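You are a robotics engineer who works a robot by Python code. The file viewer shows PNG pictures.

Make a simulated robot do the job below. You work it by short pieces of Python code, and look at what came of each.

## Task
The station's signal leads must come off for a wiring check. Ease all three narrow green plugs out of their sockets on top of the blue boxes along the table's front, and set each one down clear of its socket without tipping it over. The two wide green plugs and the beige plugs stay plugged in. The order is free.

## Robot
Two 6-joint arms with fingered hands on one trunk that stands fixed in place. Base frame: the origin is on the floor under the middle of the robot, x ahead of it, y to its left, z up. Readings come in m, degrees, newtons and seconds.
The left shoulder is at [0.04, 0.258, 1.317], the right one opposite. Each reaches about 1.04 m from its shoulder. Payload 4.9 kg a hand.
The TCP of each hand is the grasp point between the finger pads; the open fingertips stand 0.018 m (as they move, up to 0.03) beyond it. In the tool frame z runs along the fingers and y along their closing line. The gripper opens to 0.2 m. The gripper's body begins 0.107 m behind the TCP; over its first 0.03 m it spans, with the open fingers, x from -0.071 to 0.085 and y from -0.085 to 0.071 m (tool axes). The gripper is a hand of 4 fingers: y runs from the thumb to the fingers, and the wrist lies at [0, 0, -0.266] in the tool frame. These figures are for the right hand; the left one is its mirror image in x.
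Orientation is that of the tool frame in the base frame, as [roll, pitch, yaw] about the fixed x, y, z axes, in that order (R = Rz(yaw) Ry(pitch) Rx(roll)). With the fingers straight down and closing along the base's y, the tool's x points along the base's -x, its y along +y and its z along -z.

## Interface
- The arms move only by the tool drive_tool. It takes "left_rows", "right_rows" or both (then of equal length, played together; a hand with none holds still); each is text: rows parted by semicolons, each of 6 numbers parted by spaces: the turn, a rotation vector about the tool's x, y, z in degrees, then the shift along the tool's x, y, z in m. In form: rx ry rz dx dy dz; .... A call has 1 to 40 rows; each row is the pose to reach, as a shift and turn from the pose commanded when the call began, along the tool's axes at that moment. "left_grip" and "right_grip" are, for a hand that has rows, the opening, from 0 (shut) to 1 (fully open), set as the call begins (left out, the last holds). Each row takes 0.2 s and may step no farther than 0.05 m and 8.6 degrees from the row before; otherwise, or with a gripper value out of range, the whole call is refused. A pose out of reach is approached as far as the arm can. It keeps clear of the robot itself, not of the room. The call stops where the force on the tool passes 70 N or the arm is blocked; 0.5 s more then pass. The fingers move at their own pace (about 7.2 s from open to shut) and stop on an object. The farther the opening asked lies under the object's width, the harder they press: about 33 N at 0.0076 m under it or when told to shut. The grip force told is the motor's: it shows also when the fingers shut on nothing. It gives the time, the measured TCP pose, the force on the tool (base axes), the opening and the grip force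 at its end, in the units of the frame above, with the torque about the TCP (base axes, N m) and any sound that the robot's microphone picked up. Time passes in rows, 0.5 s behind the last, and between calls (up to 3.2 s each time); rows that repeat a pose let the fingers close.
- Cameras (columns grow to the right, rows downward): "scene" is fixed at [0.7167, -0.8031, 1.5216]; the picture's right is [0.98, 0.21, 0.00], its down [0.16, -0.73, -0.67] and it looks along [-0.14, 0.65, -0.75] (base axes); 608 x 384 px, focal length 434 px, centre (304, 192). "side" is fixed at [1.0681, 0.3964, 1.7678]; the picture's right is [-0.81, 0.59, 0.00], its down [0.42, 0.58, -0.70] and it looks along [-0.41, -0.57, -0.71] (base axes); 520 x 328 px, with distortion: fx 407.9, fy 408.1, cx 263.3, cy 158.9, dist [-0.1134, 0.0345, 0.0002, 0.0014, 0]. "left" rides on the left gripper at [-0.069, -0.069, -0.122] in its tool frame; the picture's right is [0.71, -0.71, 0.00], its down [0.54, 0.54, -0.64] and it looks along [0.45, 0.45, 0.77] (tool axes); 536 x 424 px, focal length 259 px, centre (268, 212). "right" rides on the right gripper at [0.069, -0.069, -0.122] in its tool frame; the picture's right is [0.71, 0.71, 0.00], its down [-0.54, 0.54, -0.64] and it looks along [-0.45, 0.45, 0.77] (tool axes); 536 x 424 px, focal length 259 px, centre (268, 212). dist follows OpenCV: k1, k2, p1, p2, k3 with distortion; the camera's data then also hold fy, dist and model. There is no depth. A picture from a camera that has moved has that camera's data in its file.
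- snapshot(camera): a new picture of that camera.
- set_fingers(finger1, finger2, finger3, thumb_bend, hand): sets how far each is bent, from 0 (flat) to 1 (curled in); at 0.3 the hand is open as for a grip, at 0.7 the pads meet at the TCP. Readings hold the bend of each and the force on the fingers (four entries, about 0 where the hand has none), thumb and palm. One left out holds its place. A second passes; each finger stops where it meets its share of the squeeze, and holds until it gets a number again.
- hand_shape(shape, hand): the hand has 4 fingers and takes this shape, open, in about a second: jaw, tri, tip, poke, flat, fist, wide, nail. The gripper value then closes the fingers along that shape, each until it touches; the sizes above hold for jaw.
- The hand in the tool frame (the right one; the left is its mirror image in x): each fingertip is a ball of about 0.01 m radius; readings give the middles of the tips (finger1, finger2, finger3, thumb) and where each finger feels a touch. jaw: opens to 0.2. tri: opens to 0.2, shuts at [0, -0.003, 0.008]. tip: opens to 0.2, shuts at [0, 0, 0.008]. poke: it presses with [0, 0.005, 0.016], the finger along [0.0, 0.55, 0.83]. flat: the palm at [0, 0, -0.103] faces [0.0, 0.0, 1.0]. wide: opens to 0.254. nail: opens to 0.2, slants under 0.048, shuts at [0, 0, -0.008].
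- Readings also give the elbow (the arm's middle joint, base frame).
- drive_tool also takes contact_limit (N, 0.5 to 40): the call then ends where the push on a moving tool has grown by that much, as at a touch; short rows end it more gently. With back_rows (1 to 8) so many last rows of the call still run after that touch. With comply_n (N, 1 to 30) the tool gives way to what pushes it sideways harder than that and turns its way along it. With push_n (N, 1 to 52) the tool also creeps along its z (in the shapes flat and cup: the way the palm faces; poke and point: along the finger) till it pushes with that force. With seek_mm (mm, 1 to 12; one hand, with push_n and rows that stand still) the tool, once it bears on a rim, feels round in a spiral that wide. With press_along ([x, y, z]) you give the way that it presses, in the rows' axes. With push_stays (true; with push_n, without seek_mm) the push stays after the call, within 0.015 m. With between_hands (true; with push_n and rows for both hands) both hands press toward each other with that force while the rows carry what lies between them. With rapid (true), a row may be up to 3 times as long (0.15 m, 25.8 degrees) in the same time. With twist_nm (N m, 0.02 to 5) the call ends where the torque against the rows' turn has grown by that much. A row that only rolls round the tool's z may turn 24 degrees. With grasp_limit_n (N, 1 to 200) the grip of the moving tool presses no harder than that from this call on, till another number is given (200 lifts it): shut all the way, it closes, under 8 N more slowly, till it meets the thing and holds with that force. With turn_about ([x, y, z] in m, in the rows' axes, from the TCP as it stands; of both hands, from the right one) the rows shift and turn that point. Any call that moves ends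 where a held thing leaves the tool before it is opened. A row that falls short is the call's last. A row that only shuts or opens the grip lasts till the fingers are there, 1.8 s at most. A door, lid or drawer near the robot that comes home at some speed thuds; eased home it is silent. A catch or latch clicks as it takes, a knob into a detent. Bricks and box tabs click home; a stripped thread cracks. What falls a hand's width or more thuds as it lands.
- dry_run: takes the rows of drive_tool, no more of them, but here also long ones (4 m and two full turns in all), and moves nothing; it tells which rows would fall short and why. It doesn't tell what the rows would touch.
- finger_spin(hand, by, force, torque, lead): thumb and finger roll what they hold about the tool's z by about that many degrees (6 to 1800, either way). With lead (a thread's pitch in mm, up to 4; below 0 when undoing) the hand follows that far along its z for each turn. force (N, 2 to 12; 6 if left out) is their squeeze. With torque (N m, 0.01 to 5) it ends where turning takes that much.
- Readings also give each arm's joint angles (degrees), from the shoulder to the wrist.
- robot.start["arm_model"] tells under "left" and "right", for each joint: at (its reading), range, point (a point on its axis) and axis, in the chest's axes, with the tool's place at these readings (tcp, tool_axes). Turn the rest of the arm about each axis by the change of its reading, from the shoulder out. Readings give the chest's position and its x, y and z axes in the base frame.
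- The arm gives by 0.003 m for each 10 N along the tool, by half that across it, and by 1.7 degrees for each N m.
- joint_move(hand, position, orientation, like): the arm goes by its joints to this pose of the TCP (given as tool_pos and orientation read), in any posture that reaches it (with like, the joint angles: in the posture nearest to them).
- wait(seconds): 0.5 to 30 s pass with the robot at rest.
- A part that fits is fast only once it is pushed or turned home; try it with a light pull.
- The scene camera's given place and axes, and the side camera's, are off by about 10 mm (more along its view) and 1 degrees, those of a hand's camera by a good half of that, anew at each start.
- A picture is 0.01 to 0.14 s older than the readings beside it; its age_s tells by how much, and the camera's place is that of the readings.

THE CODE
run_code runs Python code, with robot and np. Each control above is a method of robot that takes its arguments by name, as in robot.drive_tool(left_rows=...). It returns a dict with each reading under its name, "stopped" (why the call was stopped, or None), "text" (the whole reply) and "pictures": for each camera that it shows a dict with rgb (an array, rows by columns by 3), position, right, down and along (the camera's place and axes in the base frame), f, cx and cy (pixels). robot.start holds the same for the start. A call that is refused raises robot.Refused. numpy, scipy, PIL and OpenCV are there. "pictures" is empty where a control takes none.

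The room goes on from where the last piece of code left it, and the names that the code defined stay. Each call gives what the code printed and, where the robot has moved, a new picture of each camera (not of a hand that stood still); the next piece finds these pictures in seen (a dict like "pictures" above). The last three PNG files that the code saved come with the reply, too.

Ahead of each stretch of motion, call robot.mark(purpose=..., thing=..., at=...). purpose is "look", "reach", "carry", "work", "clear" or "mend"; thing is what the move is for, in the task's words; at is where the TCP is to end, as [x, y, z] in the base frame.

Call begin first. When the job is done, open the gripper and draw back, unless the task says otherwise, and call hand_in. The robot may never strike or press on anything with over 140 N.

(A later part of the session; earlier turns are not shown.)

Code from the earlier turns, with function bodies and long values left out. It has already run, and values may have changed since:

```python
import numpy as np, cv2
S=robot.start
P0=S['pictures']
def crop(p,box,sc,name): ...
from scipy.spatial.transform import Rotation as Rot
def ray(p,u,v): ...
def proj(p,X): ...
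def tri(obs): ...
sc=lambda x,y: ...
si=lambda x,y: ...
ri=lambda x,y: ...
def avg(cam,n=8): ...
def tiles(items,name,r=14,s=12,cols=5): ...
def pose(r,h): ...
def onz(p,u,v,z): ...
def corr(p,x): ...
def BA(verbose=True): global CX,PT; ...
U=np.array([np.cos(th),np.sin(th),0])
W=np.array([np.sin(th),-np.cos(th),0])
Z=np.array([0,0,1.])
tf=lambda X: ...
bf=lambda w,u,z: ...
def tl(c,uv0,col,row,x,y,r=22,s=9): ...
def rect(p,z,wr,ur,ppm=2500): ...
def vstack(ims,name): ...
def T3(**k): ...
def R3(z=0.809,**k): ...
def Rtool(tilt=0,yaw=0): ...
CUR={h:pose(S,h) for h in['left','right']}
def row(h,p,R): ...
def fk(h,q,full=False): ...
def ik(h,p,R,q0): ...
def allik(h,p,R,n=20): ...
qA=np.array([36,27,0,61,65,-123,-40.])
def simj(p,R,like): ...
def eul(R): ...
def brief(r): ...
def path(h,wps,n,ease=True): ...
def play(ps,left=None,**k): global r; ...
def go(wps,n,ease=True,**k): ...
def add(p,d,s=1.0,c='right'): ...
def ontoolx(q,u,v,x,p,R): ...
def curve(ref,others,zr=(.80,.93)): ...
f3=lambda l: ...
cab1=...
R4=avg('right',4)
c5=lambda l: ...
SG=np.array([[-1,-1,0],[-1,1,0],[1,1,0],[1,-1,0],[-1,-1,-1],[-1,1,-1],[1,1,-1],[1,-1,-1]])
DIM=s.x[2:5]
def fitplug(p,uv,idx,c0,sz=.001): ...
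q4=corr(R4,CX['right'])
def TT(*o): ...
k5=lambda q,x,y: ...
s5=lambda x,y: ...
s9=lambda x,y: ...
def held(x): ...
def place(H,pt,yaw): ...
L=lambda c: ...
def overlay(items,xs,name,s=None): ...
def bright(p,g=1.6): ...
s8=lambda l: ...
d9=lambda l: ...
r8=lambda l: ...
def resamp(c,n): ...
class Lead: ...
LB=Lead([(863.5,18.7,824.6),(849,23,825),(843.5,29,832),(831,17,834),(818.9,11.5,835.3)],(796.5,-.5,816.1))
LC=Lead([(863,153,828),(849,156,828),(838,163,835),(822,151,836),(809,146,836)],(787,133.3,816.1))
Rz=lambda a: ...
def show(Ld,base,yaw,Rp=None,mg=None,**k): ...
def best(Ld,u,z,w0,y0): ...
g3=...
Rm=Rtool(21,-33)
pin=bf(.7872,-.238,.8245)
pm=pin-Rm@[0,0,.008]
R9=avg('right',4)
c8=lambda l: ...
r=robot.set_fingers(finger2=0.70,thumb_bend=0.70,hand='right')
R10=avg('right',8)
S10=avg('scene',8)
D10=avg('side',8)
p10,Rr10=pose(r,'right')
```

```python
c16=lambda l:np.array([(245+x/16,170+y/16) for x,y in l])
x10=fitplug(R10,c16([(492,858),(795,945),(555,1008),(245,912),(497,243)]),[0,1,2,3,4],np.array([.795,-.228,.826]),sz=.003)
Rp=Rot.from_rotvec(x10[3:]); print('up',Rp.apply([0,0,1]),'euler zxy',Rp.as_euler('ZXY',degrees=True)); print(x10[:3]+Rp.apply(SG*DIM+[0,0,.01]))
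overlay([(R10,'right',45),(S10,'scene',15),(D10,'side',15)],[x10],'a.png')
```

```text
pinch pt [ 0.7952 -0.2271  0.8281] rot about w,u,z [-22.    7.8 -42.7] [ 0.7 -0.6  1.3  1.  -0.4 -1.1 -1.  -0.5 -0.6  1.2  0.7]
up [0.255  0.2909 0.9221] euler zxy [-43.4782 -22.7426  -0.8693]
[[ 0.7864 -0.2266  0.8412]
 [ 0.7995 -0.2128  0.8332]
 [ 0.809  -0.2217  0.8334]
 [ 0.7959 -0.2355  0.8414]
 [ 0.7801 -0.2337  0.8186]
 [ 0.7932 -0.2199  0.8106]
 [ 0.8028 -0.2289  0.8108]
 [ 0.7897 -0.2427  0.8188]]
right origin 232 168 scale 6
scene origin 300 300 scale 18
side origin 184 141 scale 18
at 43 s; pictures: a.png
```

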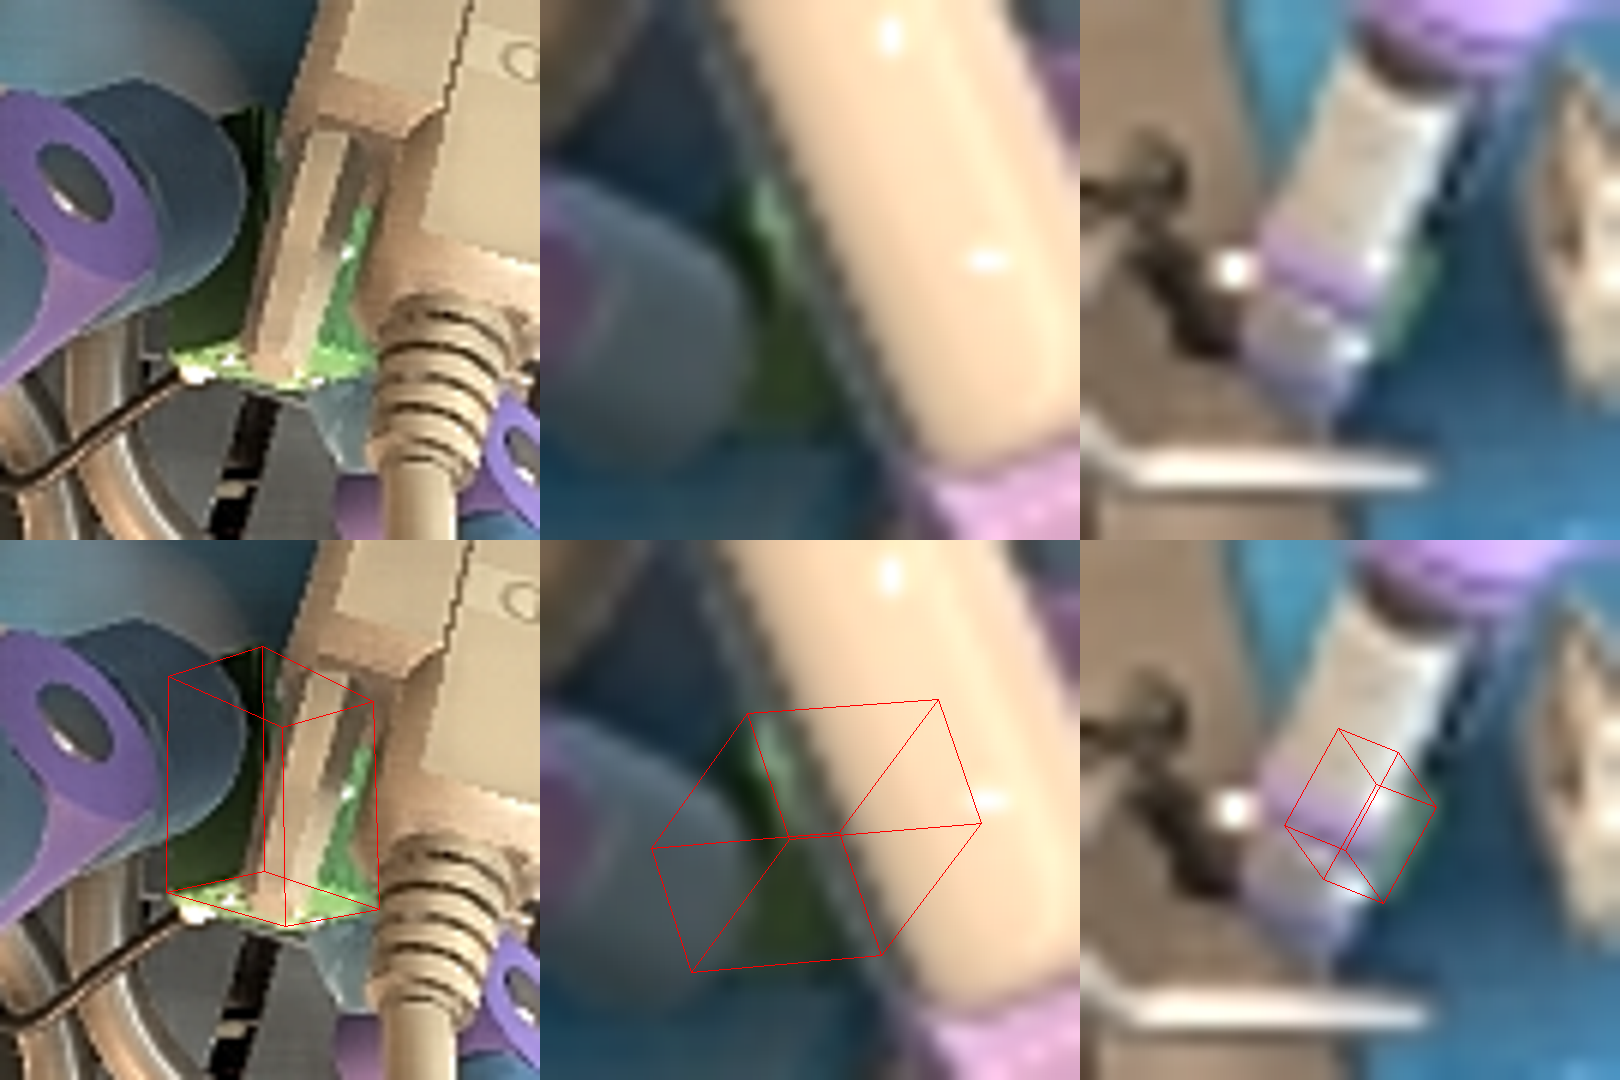

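```python
print(r['right_shape'])
play([CUR['right']]*3,right_grip=0.04/0.2); print(r['right_shape'])
R11=avg('right',6); crop(bright(R11),(180,130,330,260),8,'a.png')
crop(bright(avg('scene',4)),(290,295,370,375),14,'b.png')
```

```text
fingers
t 44.1 stop None tcp [ 0.784  -0.2369  0.8324] [-179.8, 20.8, 127.3] F(w,u,z) [0.4 0.6 0.8] T [-0.   -0.02  0.03] grip 0.0395 0.1
  bend [0.0, 0.62, 0.0, 0.62] ff [0.0, 0.0, 0.0, 0.0, 0.0, 0.0] tips [[0.1451, 0.0003, -0.0134], [-0.0001, 0.0299, 0.0081], [-0.1457, 0.0004, -0.0128], [-0.0001, -0.029, 0.0078]]
  > left_mean force: [-0.21, 0.08, 0.07]
  > right_mean force: [0.01, -0.2, 0.54]
  > right joints allow a turn about the tool's z of: [170.0, -160.0]
tip
at 44 s; pictures: scene, right, side, a.png, b.png
```

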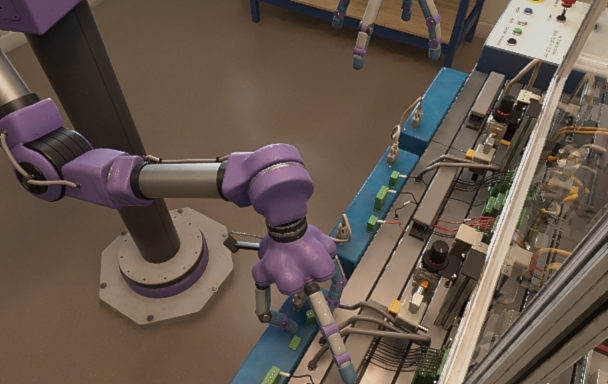

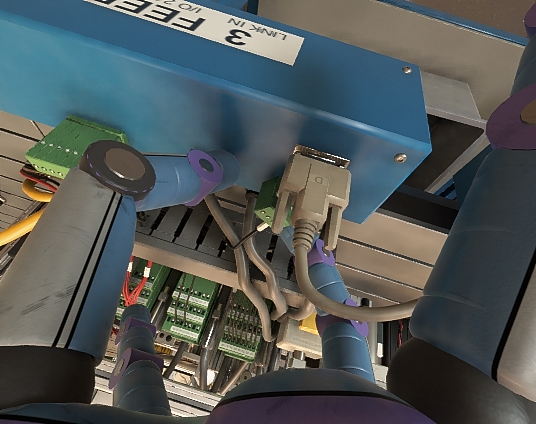

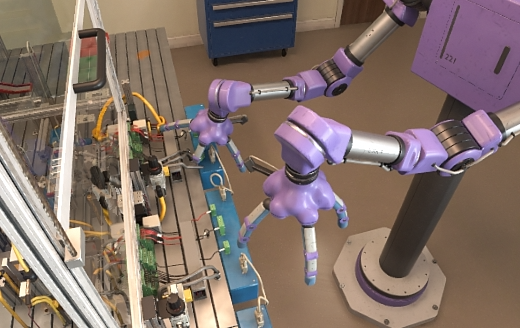

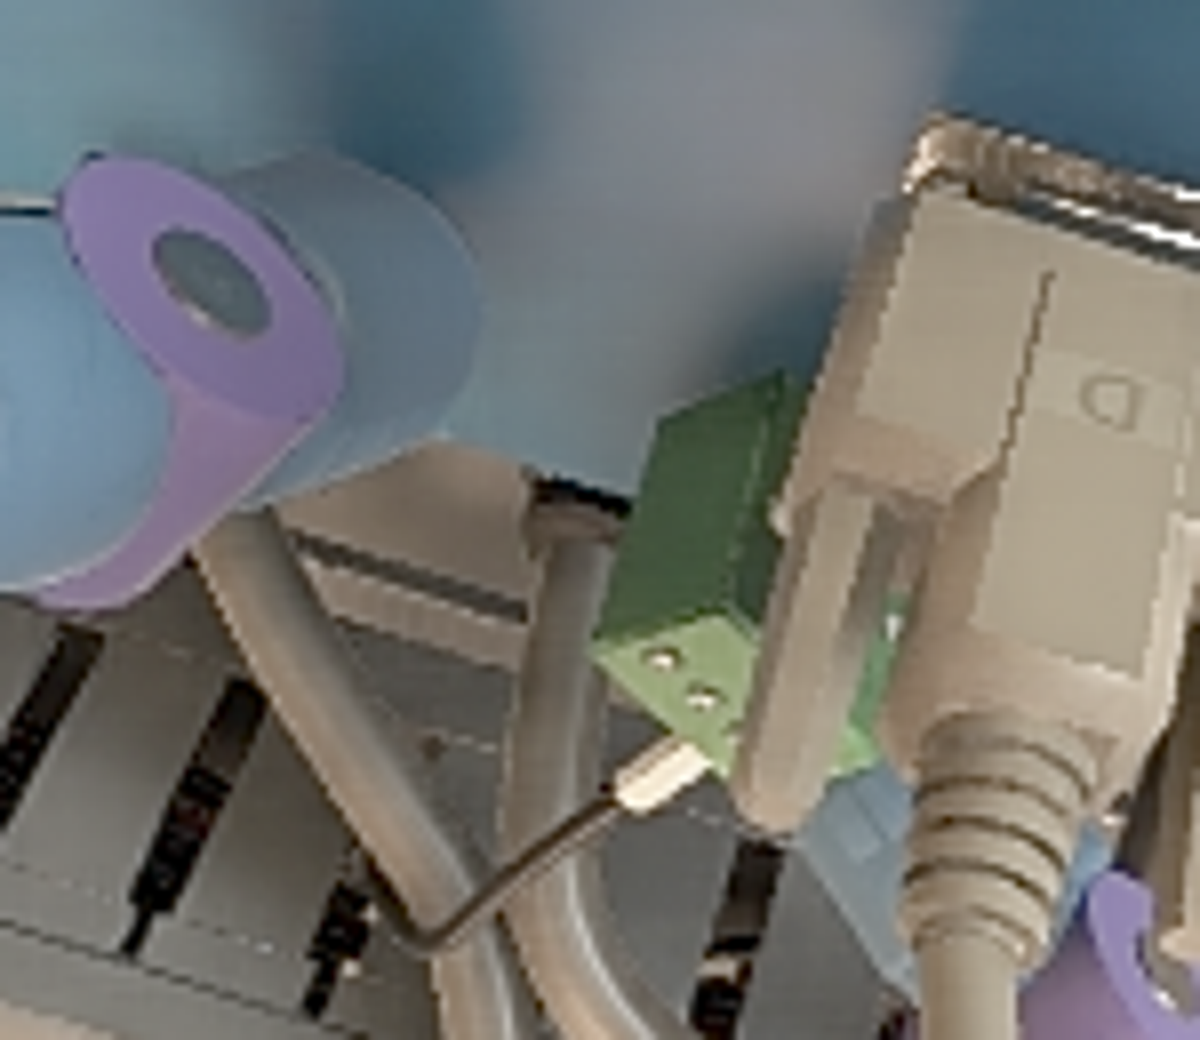

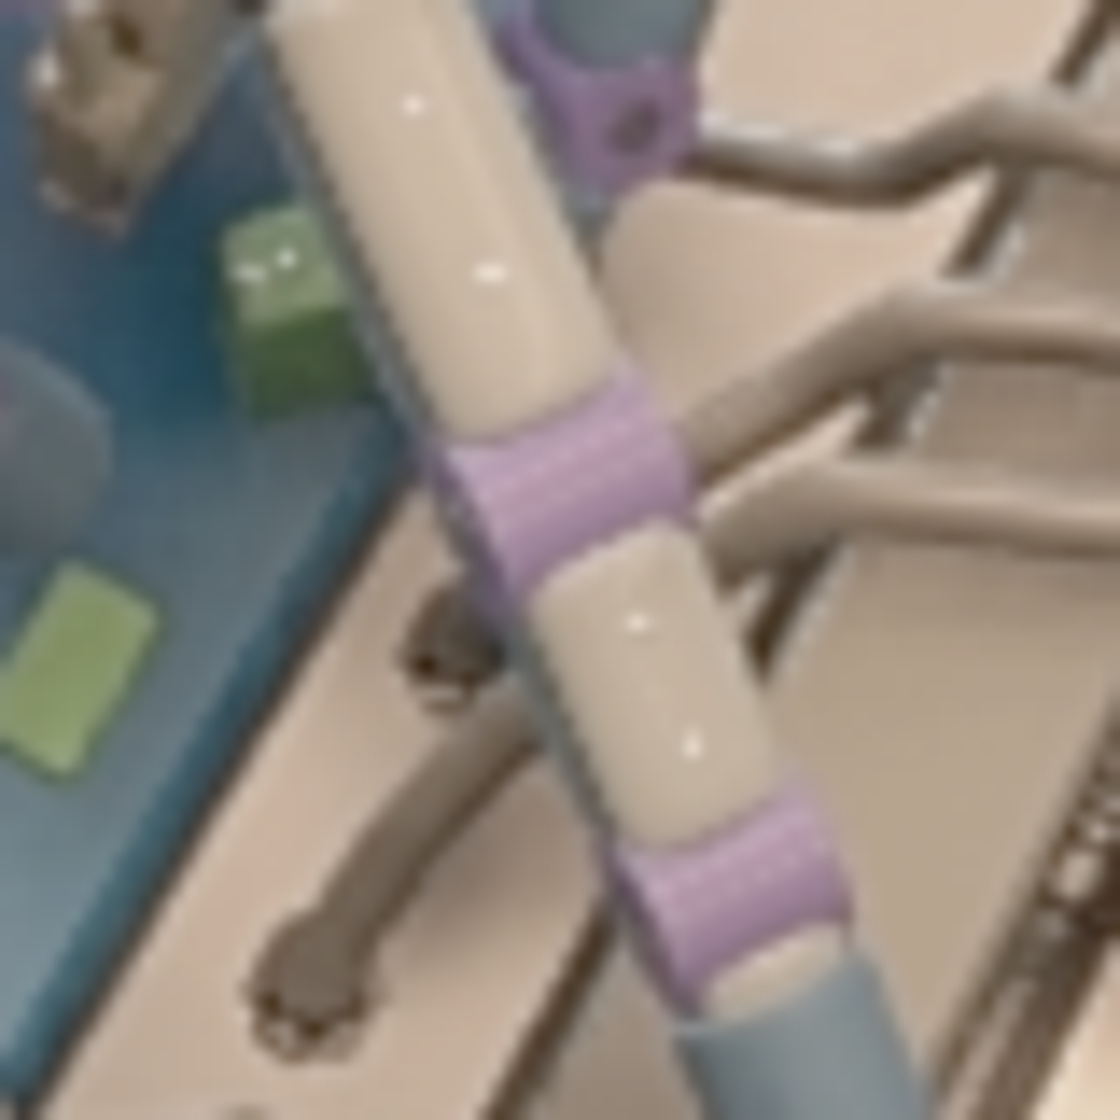

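```python
def rep(x):
    Rp=Rot.from_rotvec(x[3:]); print('yaw, lean along, lean across',Rp.as_euler('ZXY',degrees=True).round(1),'foot',x[:3]+Rp.apply([0,0,-.0145]))
    p,R=pose(r,'right')
    for i in (1,3): print('  tip in plug frame',Rp.inv().apply(tf(p+R@r['right_fingertips'][i])-x[:3]))
x11=fitplug(R11,c8([(722,610),(880,760),(594,652),(785,368),(658,418)]),[0,1,3,4,7],np.array([.79,-.232,.8245]))
rep(x11)
overlay([(R11,'right',45),(avg('scene',4),'scene',15),(avg('side',4),'side',15)],[x11],'a.png')
```

```text
pinch pt [ 0.7911 -0.2304  0.8246] rot about w,u,z [ -2.8  -1.9 -42.4] [ 0.4  0.1  0.1 -0.3 -0.6 -0.1 -0.3  0.3  0.4 -0.1  0.1]
yaw, lean along, lean across [-42.4  -1.9  -2.8] foot [ 0.7913 -0.2312  0.8101]
  tip in plug frame [-0.0026  0.0204  0.0009]
  tip in plug frame [ 0.0066 -0.0378 -0.0009]
right origin 230 160 scale 6
scene origin 297 302 scale 18
side origin 185 140 scale 18
at 44 s; pictures: a.png
```

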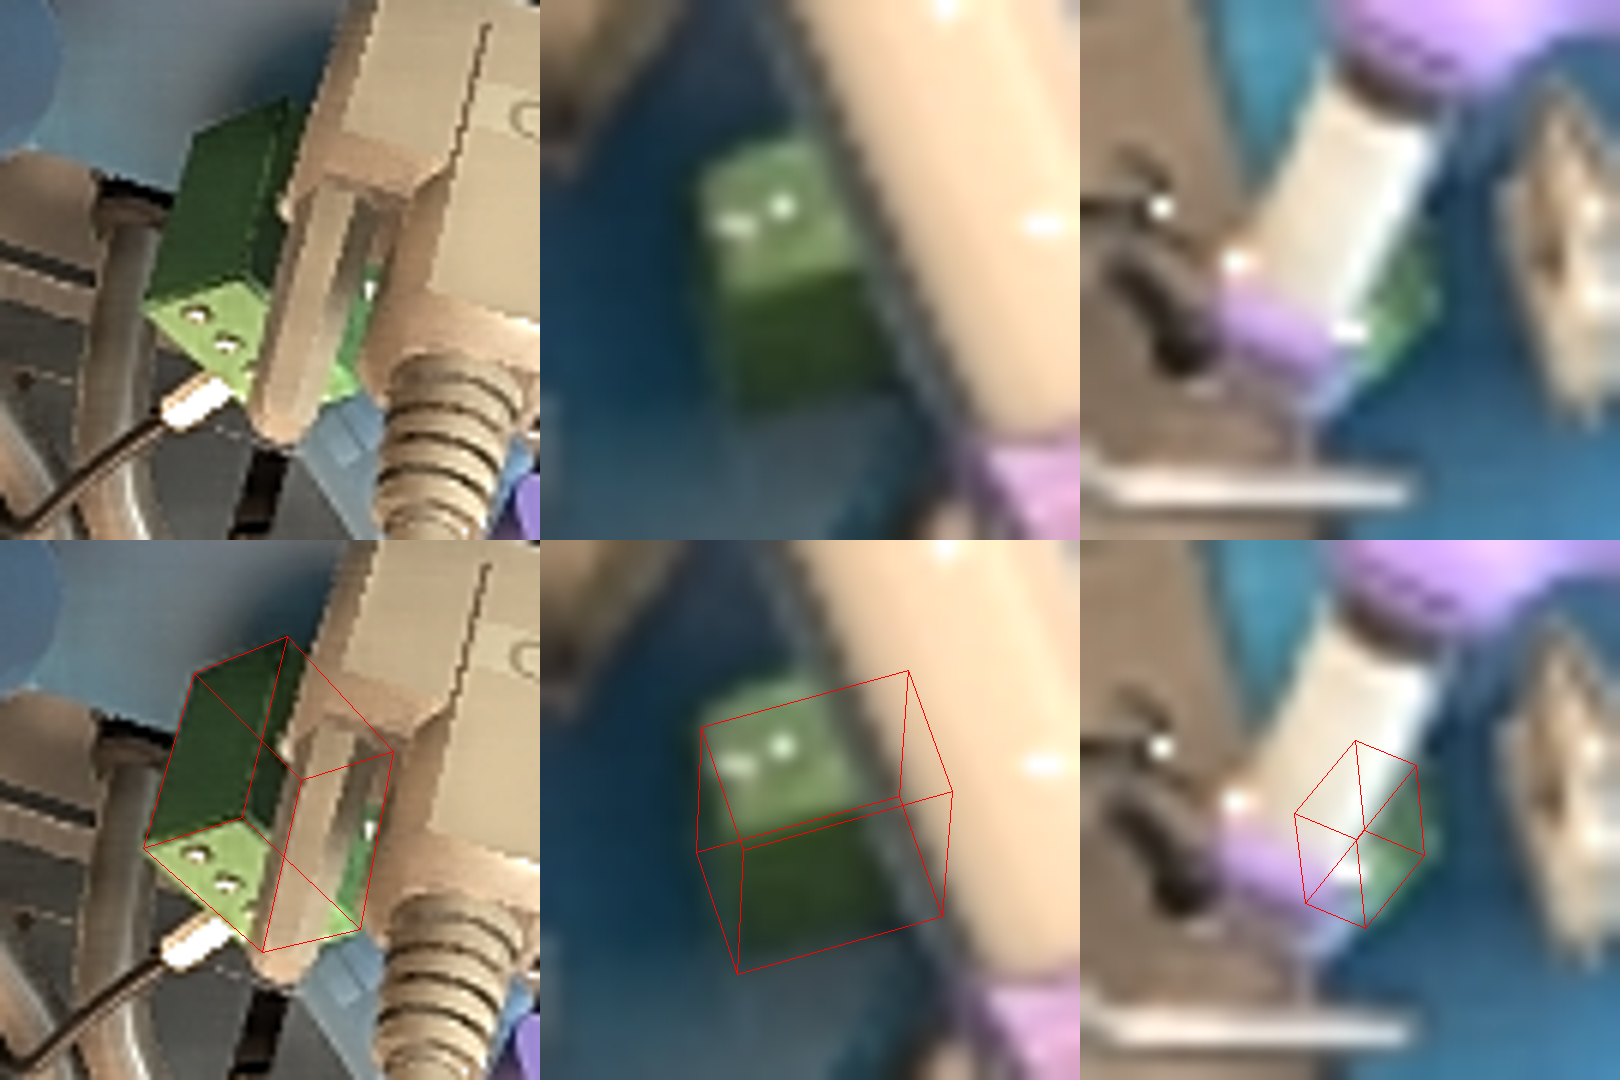

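```python
p,R=CUR['right']; sh=bf(.003,.0035,0)
robot.mark(purpose='clear',thing='narrow green plug on the right blue box',at=(p+sh+[0,0,.05]).round(4).tolist())
go([(p+sh+[0,0,.003],R),(p+sh+[0,0,.05],R)],10)
R12=avg('right',6); S12=avg('scene',6); D12=avg('side',6)
overlay([(R12,'right',30),(S12,'scene',15),(D12,'side',15)],[x11],'a.png')
```

```text
t 46.4 stop None tcp [ 0.7861 -0.2338  0.8819] [-179.8, 20.9, 127.3] F(w,u,z) [-0.2  0.2  0.6] T [ 0.04 -0.02  0.01] grip 0.0395 0.0
  bend [0.0, 0.62, 0.0, 0.62] ff [0.0, 0.1, 0.1, 0.1, 0.1, 0.0] tips [[0.1451, 0.0003, -0.0134], [-0.0001, 0.0299, 0.0081], [-0.1457, 0.0004, -0.0128], [-0.0001, -0.029, 0.0078]]
  > right joints allow a turn about the tool's z of: [170.0, -170.0]
right origin 257 119 scale 9
scene origin 297 302 scale 18
side origin 185 140 scale 18
at 46 s; pictures: scene, right, side, a.png
```

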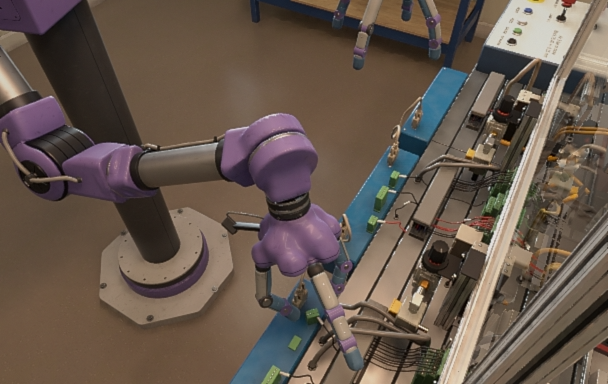

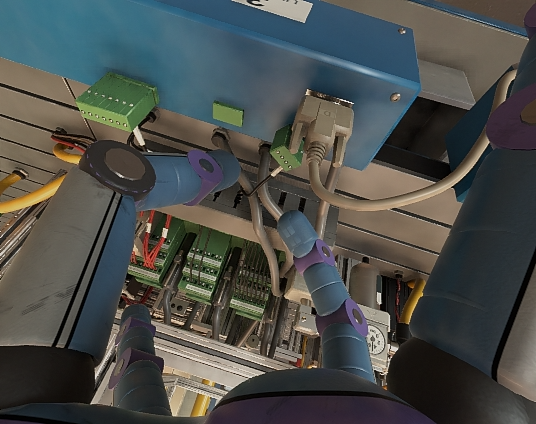

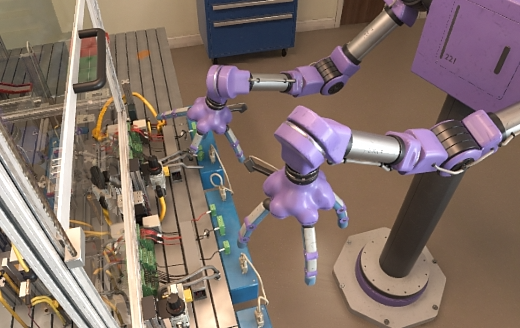

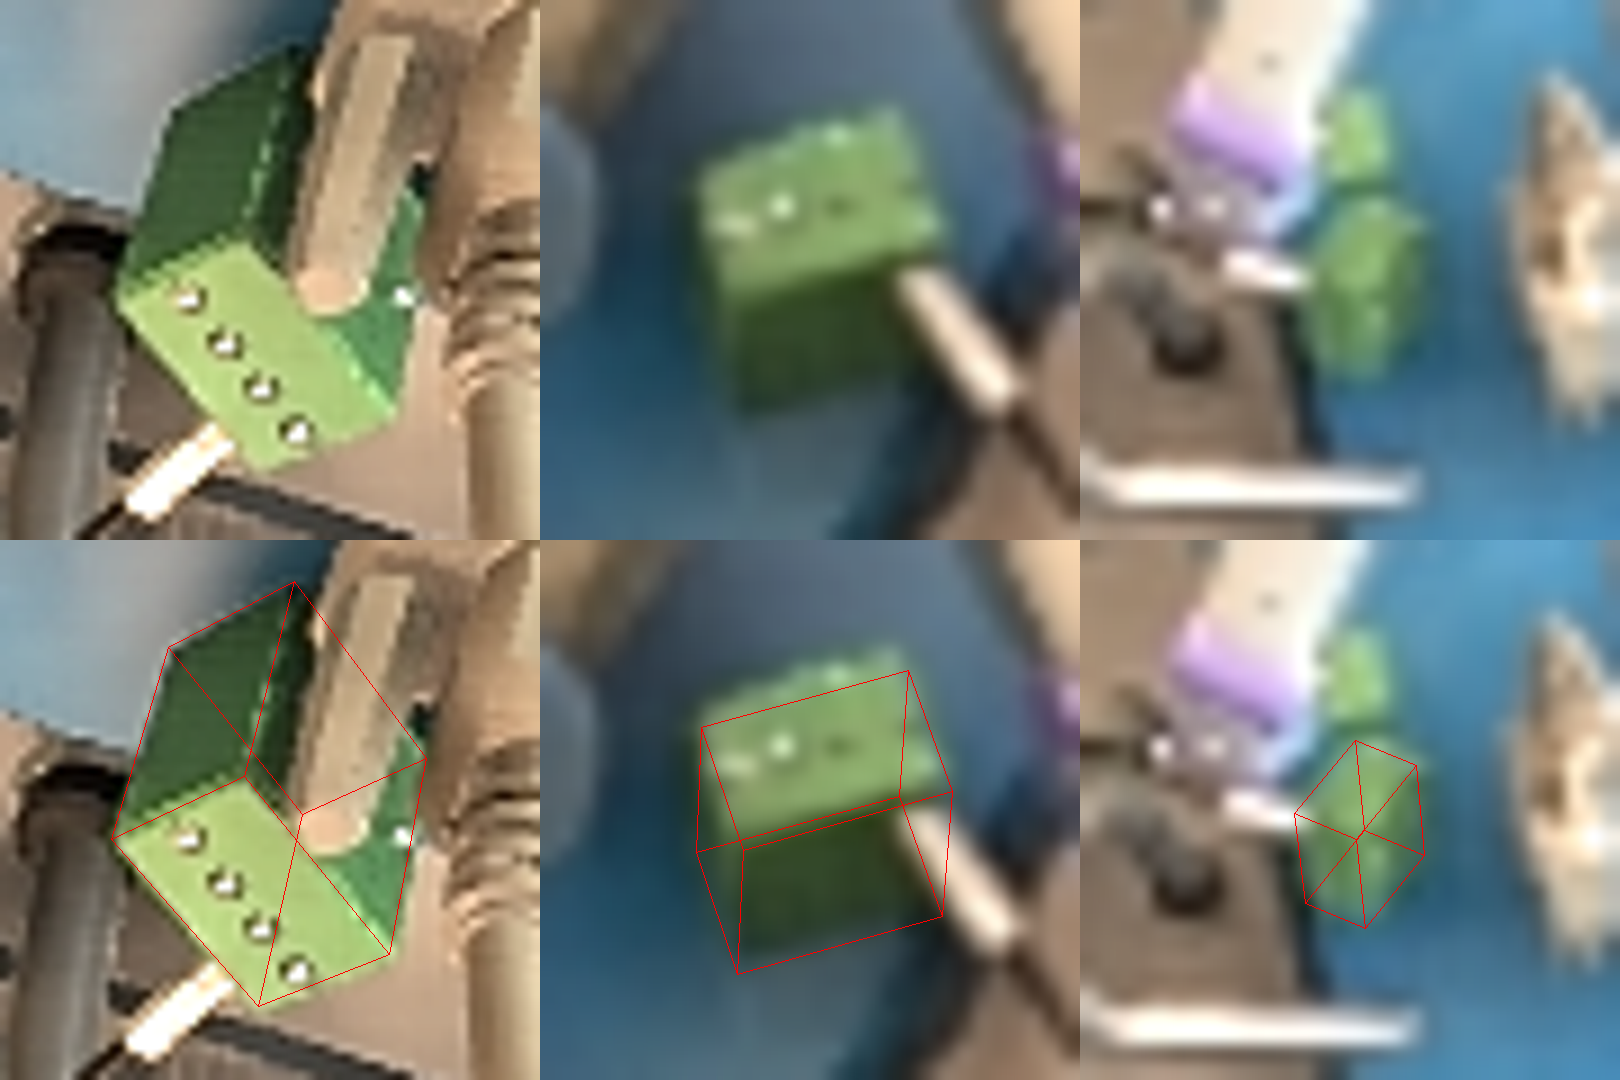

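```python
pp=np.array(R4['position']); 
def toolpose_from_cam(p):
    Rc=np.c_[p['right'],p['down'],p['along']]; p0,R0=pose(S,'right'); c=P0['right']; Rc0=R0.T@np.c_[c['right'],c['down'],c['along']]; t0=R0.T@(c['position']-p0)
    R=Rc@Rc0.T; return p['position']-R@t0,R
for n,uv,x in [('thumb mid',(120,552),.013),('thumb dist',(478,553),.011),('f2 dist',(922,860),.011)]:
    print(n,ontoolx(q4,*c5([uv])[0],x,*toolpose_from_cam(R4)))
def handpts(yt,side):
    P=[];Rr=[];N=[]
    def chain(pts,rs,d,name):
        for (a,b,ra,rb,j) in zip(pts[:-1],pts[1:],rs[:-1],rs[1:],'dmp'):
            for t in np.linspace(0,1,9):
                v=np.array(a)*(1-t)+np.array(b)*t; P.append([d[0]*v[0],d[1]*v[0],v[1]]); Rr.append(ra*(1-t)+rb*t); N.append(name+j)
    e=.027-yt
    for d,n in [((0,1),'f2'),((0,-1),'th')]: chain([(yt,.008),(yt+.0165+.2*e,-.016+.15*e),(.064-.5*e,-.051),(.055,-.113)],[.01,.011,.013,.014],d,n)
    K={0:[(.145,-.013),(.126,-.034),(.099,-.064),(.055,-.113)],.13:[(.132,-.002),(.118,-.027),(.096,-.061),(.055,-.113)],.26:[(.116,.006),(.108,-.022),(.092,-.059),(.055,-.113)]}
    for s in side:
        for d,n in [((1,0),'f1'),((-1,0),'f3')]: chain(K[s],[.01,.011,.013,.014],d,n+str(s))
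    for a in np.arange(0,360,45): P.append([.05*np.cos(np.radians(a)),.05*np.sin(np.radians(a)),-.135]);Rr.append(.03);N.append('palm')
    P.append([0,0,-.135]);Rr.append(.032);N.append('palm'); P.append([.085,-.085,-.145]);Rr.append(.028);N.append('cam')
    return np.array(P),np.array(Rr),N
BX={'box1':(.731,.8035,-.52,-.167,.74,.809),'box2':(.731,.8035,-.088,.25,.74,.809),'table':(.8035,1.2,-1,1,.74,.794),'duct1':(.863,.898,-.378,-.163,.79,.851),'duct2':(.863,.898,.036,.245,.79,.851),
'W1':(.781,.795,-.378,-.337,.8,.852),'W2':(.780,.7935,.044,.085,.8,.852),'A':(.779,.803,-.243,-.219,.8,.835),'B':(.790,.803,-.011,.01,.8,.841),'C':(.7805,.7935,.123,.1436,.8,.841),
'bg1':(.748,.765,-.229,-.193,.8,.858),'bg2':(.748,.765,-.069,-.033,.8,.858),'bg3':(.748,.765,.182,.218,.8,.858),'reg':(.912,.956,-.125,-.065,.8,.98),'valve':(.9,.955,-.175,-.125,.8,.90),'psu':(.95,.995,.014,.054,.8,.875),'term':(.972,1.2,-1,1,.8,.9),'encl':(.995,1.2,-1,1,.8,2),'valve2':(.9,.955,.24,.29,.8,.90),'reg2':(.912,.956,.29,.35,.8,.98)}
CB={'loop':([(.756,-.051,.858),(.756,-.052,.875),(.757,-.056,.892),(.765,-.064,.901),(.777,-.075,.895),(.783,-.082,.878),(.779,-.083,.858),(.768,-.079,.843),(.747,-.076,.829),(.728,-.075,.812),(.724,-.1,.79)],.0025),
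'cab1':(tf(cab1),.0025),'cab3':([(.757,.2,.858),(.757,.202,.88),(.755,.215,.895),(.746,.237,.883),(.734,.253,.86),(.727,.27,.83)],.0025),
'g1':([(.826,-.293,.795),(.832,-.27,.824),(.843,-.251,.837),(.858,-.236,.858),(.95,-.195,.86)],.0035),'g2':([(.825,-.246,.8),(.834,-.241,.835),(.858,-.21,.858),(.95,-.19,.86)],.0035),'g3':([(.789,-.192,.809),(.84,-.183,.835),(.857,-.179,.856),(.93,-.18,.86)],.0035),
'g4':(tf(g3),.0035),'g5':([(.825,.2,.798),(.835,.215,.83),(.86,.228,.857),(.93,.235,.86)],.0035),'hose':([(.933,-.065,.905),(.932,-.03,.895),(.932,-.015,.86),(.945,-.02,.8)],.005),
'lW2':([(.793,.082,.846),(.809,.086,.846),(.838,.1,.845),(.85,.095,.83),(.863,.093,.828)],.002),'loose':([(.826,.062,.794),(.823,.062,.82),(.836,.085,.835),(.863,.09,.825)],.002),'lC':(np.r_[LC.p/1e3,[[.793,.141,.836]]],.0015),'lB':(np.r_[LB.p/1e3,[[.803,.007,.836]]],.0015)}
def prep():
    global CBp; CBp={k:(resamp(v[0],40),v[1]) for k,v in CB.items()}
prep()
from scipy.spatial.distance import cdist
def clear(p,R,H,skip=(),top=4):
    X=tf(p+H[0]@R.T); out=[]
    for k,b in BX.items():
        if k in skip: continue
        b=np.array(b).reshape(3,2); q=np.maximum(b[:,0]-X,X-b[:,1]); d=np.linalg.norm(np.maximum(q,0),axis=1)+np.minimum(q.max(1),0)-H[1]; i=d.argmin(); out.append((round(d[i]*1e3,1).item(),k,H[2][i]))
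    for k,(c,rr) in CBp.items():
        if k in skip: continue
        d=cdist(X,c).min(1)-H[1]-rr; i=d.argmin(); out.append((round(d[i]*1e3,1).item(),k,H[2][i]))
    return sorted(out)[:top]
def gpose(pin,yaw,tilt,side=0):
    R=Rtool(tilt,yaw); ax=Rot.from_rotvec(Z*np.radians(yaw)).apply(W); R=Rot.from_rotvec(-ax*np.radians(side)).as_matrix()@R
    return bf(*pin)-R@[0,0,.008],R
print('wrist dir for yaw -90 tilt -12:',-tf(gpose((0,0,0),-90,-12)[1][:,2]),' side+5 yaw0:',-tf(gpose((0,0,0),0,0,5)[1][:,2]))
Hw=handpts(.0205,[0,.13,.26]); Hc=handpts(.015,[0,.13,.26]); Hu=handpts(.024,[0,.13,.26])
for t in (0,-8,-12,-16,-20):
    print('B pick w',t,clear(*gpose((.7965,-.0025,.832),-90,t),Hw,('B','lB')))
    for y in (10,0,-15,-25,-32,-38,-45):
        o=Rz(y)@[0,-.002,0]; print('     place',y,clear(*gpose(np.array([.786,.029,.825])+o,-90+y,t),Hc,('B','lB')))
for t in (12,18,24):
    for s in (0,5,8): print('C pick u',t,s,clear(*gpose((.787,.1333,.834),0,t,s),Hu,('C','lC')),ik('right',*gpose((.787,.1333,.834),0,t,s),qA)[0][3].round())
```

```text
thumb mid [ 0.013  -0.0587 -0.0485]
thumb dist [ 0.011  -0.0315 -0.0166]
f2 dist [ 0.011   0.0379 -0.0105]
wrist dir for yaw -90 tilt -12: [ 0.     -0.2079  0.9781]  side+5 yaw0: [-0.      0.0872  0.9962]
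B pick w 0 [(-6.8, 'C', 'f10.13d'), (1.9, 'lC', 'f10.13d'), (9.4, 'loop', 'f30.26m'), (11.8, 'W2', 'f10.26d')]
     place 10 [(2.2, 'bg3', 'f10d'), (3.1, 'C', 'f10.26d'), (6.0, 'box2', 'f2d'), (6.3, 'W2', 'f2d')]
     place 0 [(-13.9, 'C', 'f10.26d'), (-10.1, 'loop', 'f30.13m'), (-4.6, 'lC', 'f10.26d'), (6.0, 'box2', 'f2d')]
     place -15 [(-12.5, 'loop', 'f30.13p'), (-8.1, 'lC', 'f10.13d'), (-4.7, 'bg2', 'f30.26m'), (5.9, 'W2', 'thd')]
     place -25 [(-5.8, 'loop', 'f30.26d'), (-3.4, 'bg2', 'f30.26m'), (1.7, 'lC', 'f10.13d'), (3.5, 'W2', 'thd')]
     place -32 [(-8.8, 'duct2', 'f10d'), (1.7, 'W2', 'thd'), (2.4, 'loop', 'f30.26d'), (5.2, 'lC', 'f10.13d')]
     place -38 [(-15.0, 'duct2', 'f10d'), (0.2, 'W2', 'thd'), (6.0, 'box2', 'f2d'), (7.4, 'lW2', 'f10.26d')]
     place -45 [(-24.9, 'duct2', 'f10.13d'), (-1.6, 'W2', 'thd'), (4.2, 'lW2', 'f10.26d'), (6.0, 'box2', 'f2d')]
B pick w -8 [(4.5, 'C', 'f10.26d'), (10.8, 'loop', 'f30.26p'), (13.0, 'box2', 'thd'), (13.8, 'W2', 'f10.26d')]
     place 10 [(-6.6, 'box2', 'f30.26d'), (4.2, 'C', 'f10.26d'), (6.3, 'W2', 'f2d'), (6.8, 'table', 'f30.26d')]
     place 0 [(-10.9, 'loop', 'f30m'), (-8.2, 'box2', 'f30.26d'), (-7.9, 'C', 'f10.26d'), (-1.5, 'lC', 'f10.26d')]
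     place -15 [(-12.9, 'loop', 'f30.13p'), (-8.2, 'box2', 'f30.26d'), (-5.8, 'bg2', 'f30.26m'), (0.7, 'lC', 'f10.26d')]
     place -25 [(-11.7, 'loop', 'f30.26d'), (-8.2, 'box2', 'f30.26d'), (-4.4, 'bg2', 'f30.26m'), (3.5, 'W2', 'thd')]
     place -32 [(-5.2, 'loop', 'f30.26d'), (-2.7, 'box2', 'f30.26d'), (-0.2, 'duct2', 'f10.13d'), (1.7, 'W2', 'thd')]
     place -38 [(-7.7, 'duct2', 'f10.13d'), (0.2, 'W2', 'thd'), (6.0, 'box2', 'f2d'), (6.7, 'loop', 'f30.26d')]
     place -45 [(-12.6, 'duct2', 'f10.26d'), (-1.6, 'W2', 'thd'), (6.0, 'box2', 'f2d'), (9.8, 'lW2', 'f10.26d')]
B pick w -12 [(7.3, 'table', 'f30.26d'), (11.2, 'loop', 'f30.26p'), (11.3, 'C', 'f10.26d'), (12.7, 'box1', 'f30d')]
     place 10 [(-7.5, 'box2', 'f30.26d'), (-1.2, 'table', 'f30.26d'), (6.3, 'W2', 'f2d'), (7.1, 'C', 'f10.26d')]
     place 0 [(-11.5, 'box2', 'f30.26d'), (-11.3, 'loop', 'f30p'), (0.1, 'C', 'f10.26d'), (5.1, 'lC', 'f10.26d')]
     place -15 [(-15.1, 'box2', 'f30.26d'), (-12.7, 'loop', 'f30.26p'), (-5.3, 'bg2', 'f30.26m'), (5.9, 'W2', 'thd')]
     place -25 [(-16.0, 'box2', 'f30.26d'), (-12.3, 'loop', 'f30.26d'), (-4.2, 'bg2', 'f30.26m'), (3.5, 'W2', 'thd')]
     place -32 [(-4.5, 'loop', 'f30.26d'), (-4.0, 'box2', 'f30.26d'), (1.7, 'W2', 'thd'), (5.5, 'duct2', 'f10.13d')]
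     place -38 [(-1.4, 'duct2', 'f10.26d'), (0.2, 'W2', 'thd'), (5.8, 'box2', 'f30.26d'), (6.7, 'loop', 'f30.26d')]
     place -45 [(-9.9, 'duct2', 'f10.26d'), (-1.6, 'W2', 'thd'), (6.0, 'box2', 'f2d'), (14.6, 'lW2', 'f10.26d')]
B pick w -16 [(0.6, 'table', 'f30.26d'), (9.6, 'box1', 'f30d'), (10.6, 'bg2', 'thm'), (12.0, 'loop', 'f30.26p')]
     place 10 [(-9.1, 'table', 'f30.26d'), (-8.1, 'box2', 'f30.26d'), (6.3, 'W2', 'f2d'), (7.0, 'loop', 'f30.13p')]
     place 0 [(-13.3, 'box2', 'f30.26d'), (-11.6, 'loop', 'f30p'), (7.5, 'table', 'f30.26d'), (7.9, 'C', 'f10.26d')]
     place -15 [(-17.0, 'box2', 'f30.26d'), (-11.9, 'loop', 'f30.26p'), (-4.9, 'bg2', 'f30.26m'), (5.9, 'W2', 'thd')]
     place -25 [(-17.0, 'box2', 'f30.26d'), (-12.0, 'loop', 'f30.26d'), (-4.3, 'bg2', 'f30.26m'), (3.5, 'W2', 'thd')]
     place -32 [(-5.0, 'box2', 'f30.26d'), (-4.3, 'loop', 'f30.26d'), (1.7, 'W2', 'thd'), (7.3, 'bg2', 'f30.26m')]
     place -38 [(0.2, 'W2', 'thd'), (2.7, 'duct2', 'f10.26d'), (4.7, 'box2', 'f30.26d'), (6.8, 'loop', 'f30.26d')]
     place -45 [(-2.1, 'duct2', 'f10.26d'), (-1.6, 'W2', 'thd'), (6.0, 'box2', 'f2d'), (17.1, 'lW2', 'f10.26d')]
B pick w -20 [(-3.0, 'table', 'f30.26d'), (8.1, 'bg2', 'thm'), (11.1, 'box1', 'f30d'), (13.0, 'box2', 'thd')]
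     place 10 [(-14.7, 'table', 'f30.13d'), (-8.6, 'box2', 'f30.26d'), (6.3, 'W2', 'f2d'), (6.8, 'loop', 'f30.13p')]
     place 0 [(-15.3, 'box2', 'f30.26d'), (-11.7, 'loop', 'f30p'), (7.3, 'table', 'f30.26d'), (8.6, 'W2', 'f2d')]
     place -15 [(-19.1, 'box2', 'f30.26d'), (-11.6, 'loop', 'f30.26m'), (-3.4, 'bg2', 'f30.26m'), (5.9, 'W2', 'thd')]
     place -25 [(-17.8, 'box2', 'f30.26d'), (-12.0, 'loop', 'f30.26m'), (-3.5, 'bg2', 'f30.26m'), (3.5, 'W2', 'thd')]
     place -32 [(-5.8, 'box2', 'f30.26d'), (-4.6, 'loop', 'f30.13d'), (1.7, 'W2', 'thd'), (7.8, 'bg2', 'f30.26p')]
     place -38 [(0.2, 'W2', 'thd'), (3.8, 'box2', 'f30.26d'), (6.6, 'loop', 'f30.26d'), (9.4, 'duct2', 'f10.26d')]
     place -45 [(-1.6, 'W2', 'thd'), (5.7, 'duct2', 'f10.26d'), (6.0, 'box2', 'f2d'), (17.1, 'loop', 'palm')]
C pick u 12 0 [(-2.2, 'W2', 'thd'), (-0.7, 'duct2', 'f30.26d'), (5.1, 'lW2', 'thd'), (5.7, 'bg3', 'f2m')] 44.0
C pick u 12 5 [(-0.8, 'duct2', 'f30.26d'), (1.6, 'W2', 'thd'), (3.2, 'cab3', 'f2m'), (4.2, 'bg3', 'f2m')] 38.0
C pick u 12 8 [(-0.9, 'duct2', 'f30.26d'), (2.2, 'cab3', 'f2p'), (3.4, 'bg3', 'f2m'), (3.7, 'W2', 'thd')] 33.0
C pick u 18 0 [(-2.6, 'W2', 'thd'), (1.1, 'cab3', 'f2m'), (2.5, 'bg3', 'f2m'), (6.2, 'lW2', 'thd')] 53.0
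C pick u 18 5 [(-2.9, 'cab3', 'f2m'), (0.8, 'bg3', 'f2m'), (1.2, 'W2', 'thd'), (8.5, 'lW2', 'thd')] 48.0
C pick u 18 8 [(-4.5, 'cab3', 'f2p'), (-0.5, 'bg3', 'f2m'), (3.3, 'W2', 'thd'), (10.0, 'lW2', 'thd')] 45.0
C pick u 24 0 [(-3.9, 'cab3', 'f2m'), (-2.6, 'W2', 'thd'), (-0.8, 'bg3', 'f2m'), (7.3, 'lW2', 'thd')] 60.0
C pick u 24 5 [(-8.7, 'cab3', 'f2m'), (-3.0, 'bg3', 'f2m'), (0.9, 'W2', 'thd'), (9.2, 'lW2', 'thd')] 56.0
C pick u 24 8 [(-11.0, 'cab3', 'f2p'), (-4.3, 'bg3', 'f2m'), (2.9, 'W2', 'thd'), (10.5, 'lW2', 'thd')] 53.0
at 46 s; pictures: none, as the robot has not moved
```

```python
CUR['right']=pose(r,'right'); CUR['left']=pose(r,'left')
def lp(w,u,z,yaw,lw,lu): # tcp; wrist leans lw toward -w and lu toward -u
    return bf(w,u,z),Rot.from_rotvec(np.radians(-U*lw+W*lu)).as_matrix()@Rtool(0,yaw)
pB,RB=gpose((.7965,-.0035,.832),-90,-10)
print(-tf(lp(0,0,0,-90,0,10)[1][:,2]))
wps=[lp(.788,-.215,.935,-45,14,-4),lp(.79,-.13,.955,-72,10,4),lp(.797,-.03,.945,-88,5,10),(pB+[0,0,.055],RB)]
PR=path('right',wps,26); q=np.array(r['right_joint angles']); Ho=handpts(.027,[0])
for x in PR:
    q,e,m=ik('right',*x,q); print(tf(x[0]).round(3),q.round(),round(m),clear(*x,Ho,top=2))
pl=np.array([.68,.21,1.04]); Rl_=Rot.from_rotvec(np.radians([0,-8,0])).as_matrix()@CUR['left'][1]
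PL=path('left',[(pl,Rl_)],26); q=np.array(r['left_joint angles'])
for x in PL[::5]: q,e,m=ik('left',*x,q); print(tf(x[0]).round(3),q.round(),round(m))
print(robot.dry_run(right_rows='; '.join(row('right',*x) for x in PR),left_rows='; '.join(row('left',*x) for x in PL))['text'])
```

```text
[ 0.     -0.1736  0.9848]
[ 0.786 -0.234  0.883] [  26.   20.    0.   85.   44. -121.   -2.] 43 [(25.0, 'bg1', 'thd'), (31.5, 'A', 'f2d')]
[ 0.786 -0.233  0.888] [  27.   20.    0.   85.   46. -122.   -0.] 42 [(26.8, 'bg1', 'thd'), (34.8, 'cab1', 'f2d')]
[ 0.787 -0.232  0.895] [  27.   21.    0.   85.   48. -123.    2.] 41 [(30.3, 'bg1', 'thd'), (35.6, 'cab1', 'thd')]
[ 0.787 -0.23   0.905] [  28.   21.    0.   85.   51. -125.    5.] 39 [(35.5, 'bg1', 'thd'), (35.8, 'cab1', 'thd')]
[ 0.787 -0.227  0.915] [  29.   22.    0.   85.   54. -128.    8.] 36 [(36.8, 'cab1', 'thd'), (42.4, 'bg1', 'thd')]
[ 0.787 -0.222  0.926] [  30.   22.    0.   85.   57. -130.   13.] 34 [(38.5, 'cab1', 'thd'), (49.7, 'bg1', 'thd')]
[ 0.788 -0.216  0.934] [  31.   22.    0.   85.   61. -131.   17.] 33 [(39.6, 'cab1', 'thd'), (55.7, 'bg1', 'thd')]
[ 0.788 -0.208  0.939] [  33.   22.    0.   84.   63. -133.   22.] 31 [(37.2, 'cab1', 'thd'), (60.0, 'bg1', 'thd')]
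[ 0.789 -0.195  0.944] [  34.   21.    0.   83.   65. -135.   28.] 29 [(34.9, 'cab1', 'thd'), (60.8, 'loop', 'f10d')]
[ 0.789 -0.179  0.949] [  35.   20.    0.   82.   66. -137.   35.] 27 [(36.6, 'cab1', 'thd'), (57.4, 'loop', 'f10d')]
[ 0.789 -0.16   0.953] [  37.   18.    0.   82.   67. -138.   41.] 26 [(43.8, 'cab1', 'thd'), (64.0, 'loop', 'f10d')]
[ 0.79  -0.141  0.955] [  38.   17.    0.   81.   67. -138.   47.] 26 [(52.0, 'cab1', 'thd'), (68.2, 'reg', 'f2m')]
[ 0.79  -0.123  0.955] [  39.   15.    0.   79.   67. -138.   52.] 26 [(61.7, 'loop', 'thd'), (62.7, 'cab1', 'thd')]
[ 0.792 -0.105  0.954] [  40.   13.    0.   77.   67. -138.   55.] 26 [(47.3, 'loop', 'thd'), (62.4, 'reg', 'f2m')]
[ 0.793 -0.086  0.953] [  41.   12.    0.   75.   66. -137.   58.] 27 [(35.2, 'loop', 'thd'), (58.8, 'reg', 'f2m')]
[ 0.795 -0.067  0.952] [  43.   10.    0.   73.   65. -136.   61.] 28 [(28.0, 'loop', 'thd'), (55.1, 'reg', 'f2m')]
[ 0.796 -0.051  0.95 ] [  44.    9.    0.   71.   64. -135.   63.] 29 [(27.9, 'loop', 'thd'), (52.8, 'reg', 'f2m')]
[ 0.797 -0.038  0.947] [  45.    8.    0.   69.   63. -134.   65.] 30 [(32.1, 'loop', 'thd'), (52.5, 'reg', 'f2m')]
[ 0.797 -0.029  0.944] [  45.    7.    0.   67.   63. -133.   66.] 30 [(37.1, 'loop', 'thd'), (52.9, 'reg', 'f2m')]
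[ 0.797 -0.021  0.938] [  46.    7.    0.   65.   62. -132.   66.] 30 [(39.0, 'loop', 'thd'), (53.0, 'cab1', 'f30d')]
[ 0.797 -0.016  0.928] [  47.    6.    0.   62.   61. -131.   66.] 29 [(38.6, 'loop', 'thd'), (48.8, 'cab1', 'f30d')]
[ 0.797 -0.011  0.917] [  48.    6.    0.   60.   60. -129.   65.] 29 [(38.3, 'loop', 'thd'), (45.1, 'cab1', 'f30d')]
[ 0.797 -0.008  0.908] [  48.    5.    0.   58.   59. -128.   64.] 28 [(38.1, 'loop', 'thd'), (39.4, 'bg2', 'thd')]
[ 0.797 -0.006  0.901] [  48.    5.    0.   56.   58. -126.   63.] 28 [(34.9, 'bg2', 'thd'), (37.9, 'loop', 'thd')]
[ 0.797 -0.005  0.896] [  48.    5.    0.   55.   57. -126.   63.] 28 [(32.4, 'bg2', 'thd'), (37.8, 'loop', 'thd')]
[ 0.796 -0.005  0.895] [  48.    5.    0.   55.   57. -125.   63.] 28 [(31.6, 'bg2', 'thd'), (37.8, 'loop', 'thd')]
[0.664 0.284 1.059] [  60.  -20.    0.   56.   60. -160.  151.] 3
[0.652 0.303 1.057] [  57.  -19.    0.   61.   64. -166.  154.] -2
[0.628 0.338 1.052] [ 52. -16.   0.  70.  78. 180. 164.] -16
[0.602 0.378 1.046] [ 48. -12.   0.  79.  79. 180. 161.] -16
[0.58  0.411 1.042] [ 44.  -9.   0.  85.  82. 180. 159.] -16
[0.571 0.425 1.04 ] [ 43.  -7.   0.  87.  83. 180. 158.] -16
left hand would fall short: row 6, 7, 8, 9, 10, 11, 12, 13, 14, 15, 16, 17, 18, 19, 20, 21, 22, 23, 24, 25, 26 (row 6: joint 5 at its end (1 is at the shoulder); short by 0.005 m and 0.0 degrees; no clear posture reaches the last pose from here; it does with the tool turned by [6.0, -14.0, 1.0] degrees about the base axes)
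left fingertips at the last pose, as now bent (base frame): [[0.78, 0.168, 1.046], [0.72, 0.311, 1.037], [0.579, 0.25, 1.017], [0.639, 0.107, 1.026]]
right fingertips at the last pose, as now bent (base frame): [[0.797, -0.138, 0.934], [0.779, -0.279, 0.888], [0.701, -0.408, 0.883], [0.723, -0.26, 0.888]]
at 46 s; pictures: scene, side
```

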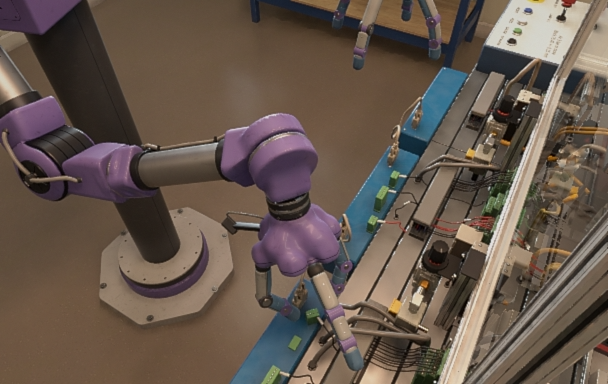

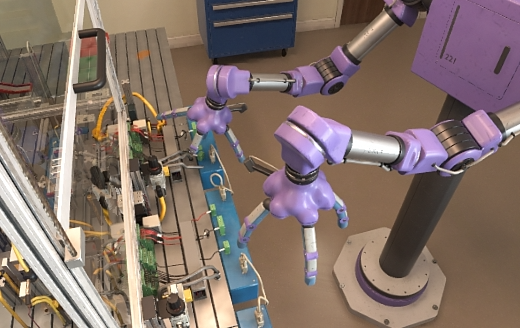

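```python
pl=np.array([.76,.21,1.05]); Rl_=Rot.from_rotvec(np.radians([0,-12,0])).as_matrix()@CUR['left'][1]
PL=path('left',[(pl,Rl_)],26); q=np.array(r['left_joint angles']); ms=[]
for x in PL: q,e,m=ik('left',*x,q); ms.append(round(m))
print(ms,tf(pl))
t=robot.dry_run(right_rows='; '.join(row('right',*x) for x in PR),left_rows='; '.join(row('left',*x) for x in PL))['text']; print(t)
if 'fall short' not in t:
    robot.mark(purpose='reach',thing='narrow green plug with the red lead',at=pB.round(4).tolist())
    play(PR,left=PL,right_grip=0.022/0.2)
    R13=avg('right',6); crop(R13,(0,0,536,424),3,'a.png')
    xB0=np.array([.7965,-.0005,.8306,0,0,0]); overlay([(R13,'right',30),(avg('side',4),'side',15)],[xB0],'b.png')
```

```text
[3, 3, 4, 4, 4, 5, 5, 6, 6, 7, 8, 8, 9, 10, 11, 12, 13, 14, 15, 16, 16, 17, 17, 18, 18, 18] [0.6463 0.4516 1.05  ]
every row is in reach
left fingertips at the last pose, as now bent (base frame): [[0.86, 0.168, 1.063], [0.8, 0.311, 1.05], [0.66, 0.25, 1.02], [0.72, 0.107, 1.033]]
right fingertips at the last pose, as now bent (base frame): [[0.797, -0.138, 0.934], [0.779, -0.279, 0.888], [0.701, -0.408, 0.883], [0.723, -0.26, 0.888]]
t 52.1 stop None tcp [ 0.7971 -0.0056  0.8947] [179.8, -10.0, 70.3] F(w,u,z) [0.8 0.5 0. ] T [ 0.04 -0.01 -0.01] grip 0.0218 0.0
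  bend [0.0, 0.66, 0.0, 0.65] ff [0.0, 0.0, 0.1, 0.1, 0.0, 0.0] tips [[0.1451, 0.0, -0.013], [-0.001, 0.0207, 0.0075], [-0.1457, 0.0004, -0.0128], [0.0003, -0.0211, 0.008]]
  > left joints allow a turn about the tool's z of: [300.0, -40.0]
  > right joints allow a turn about the tool's z of: [110.0, -230.0]
right origin 226 129 scale 9
side origin 197 193 scale 18
at 52 s; pictures: scene, right, left, side, a.png, b.png
```

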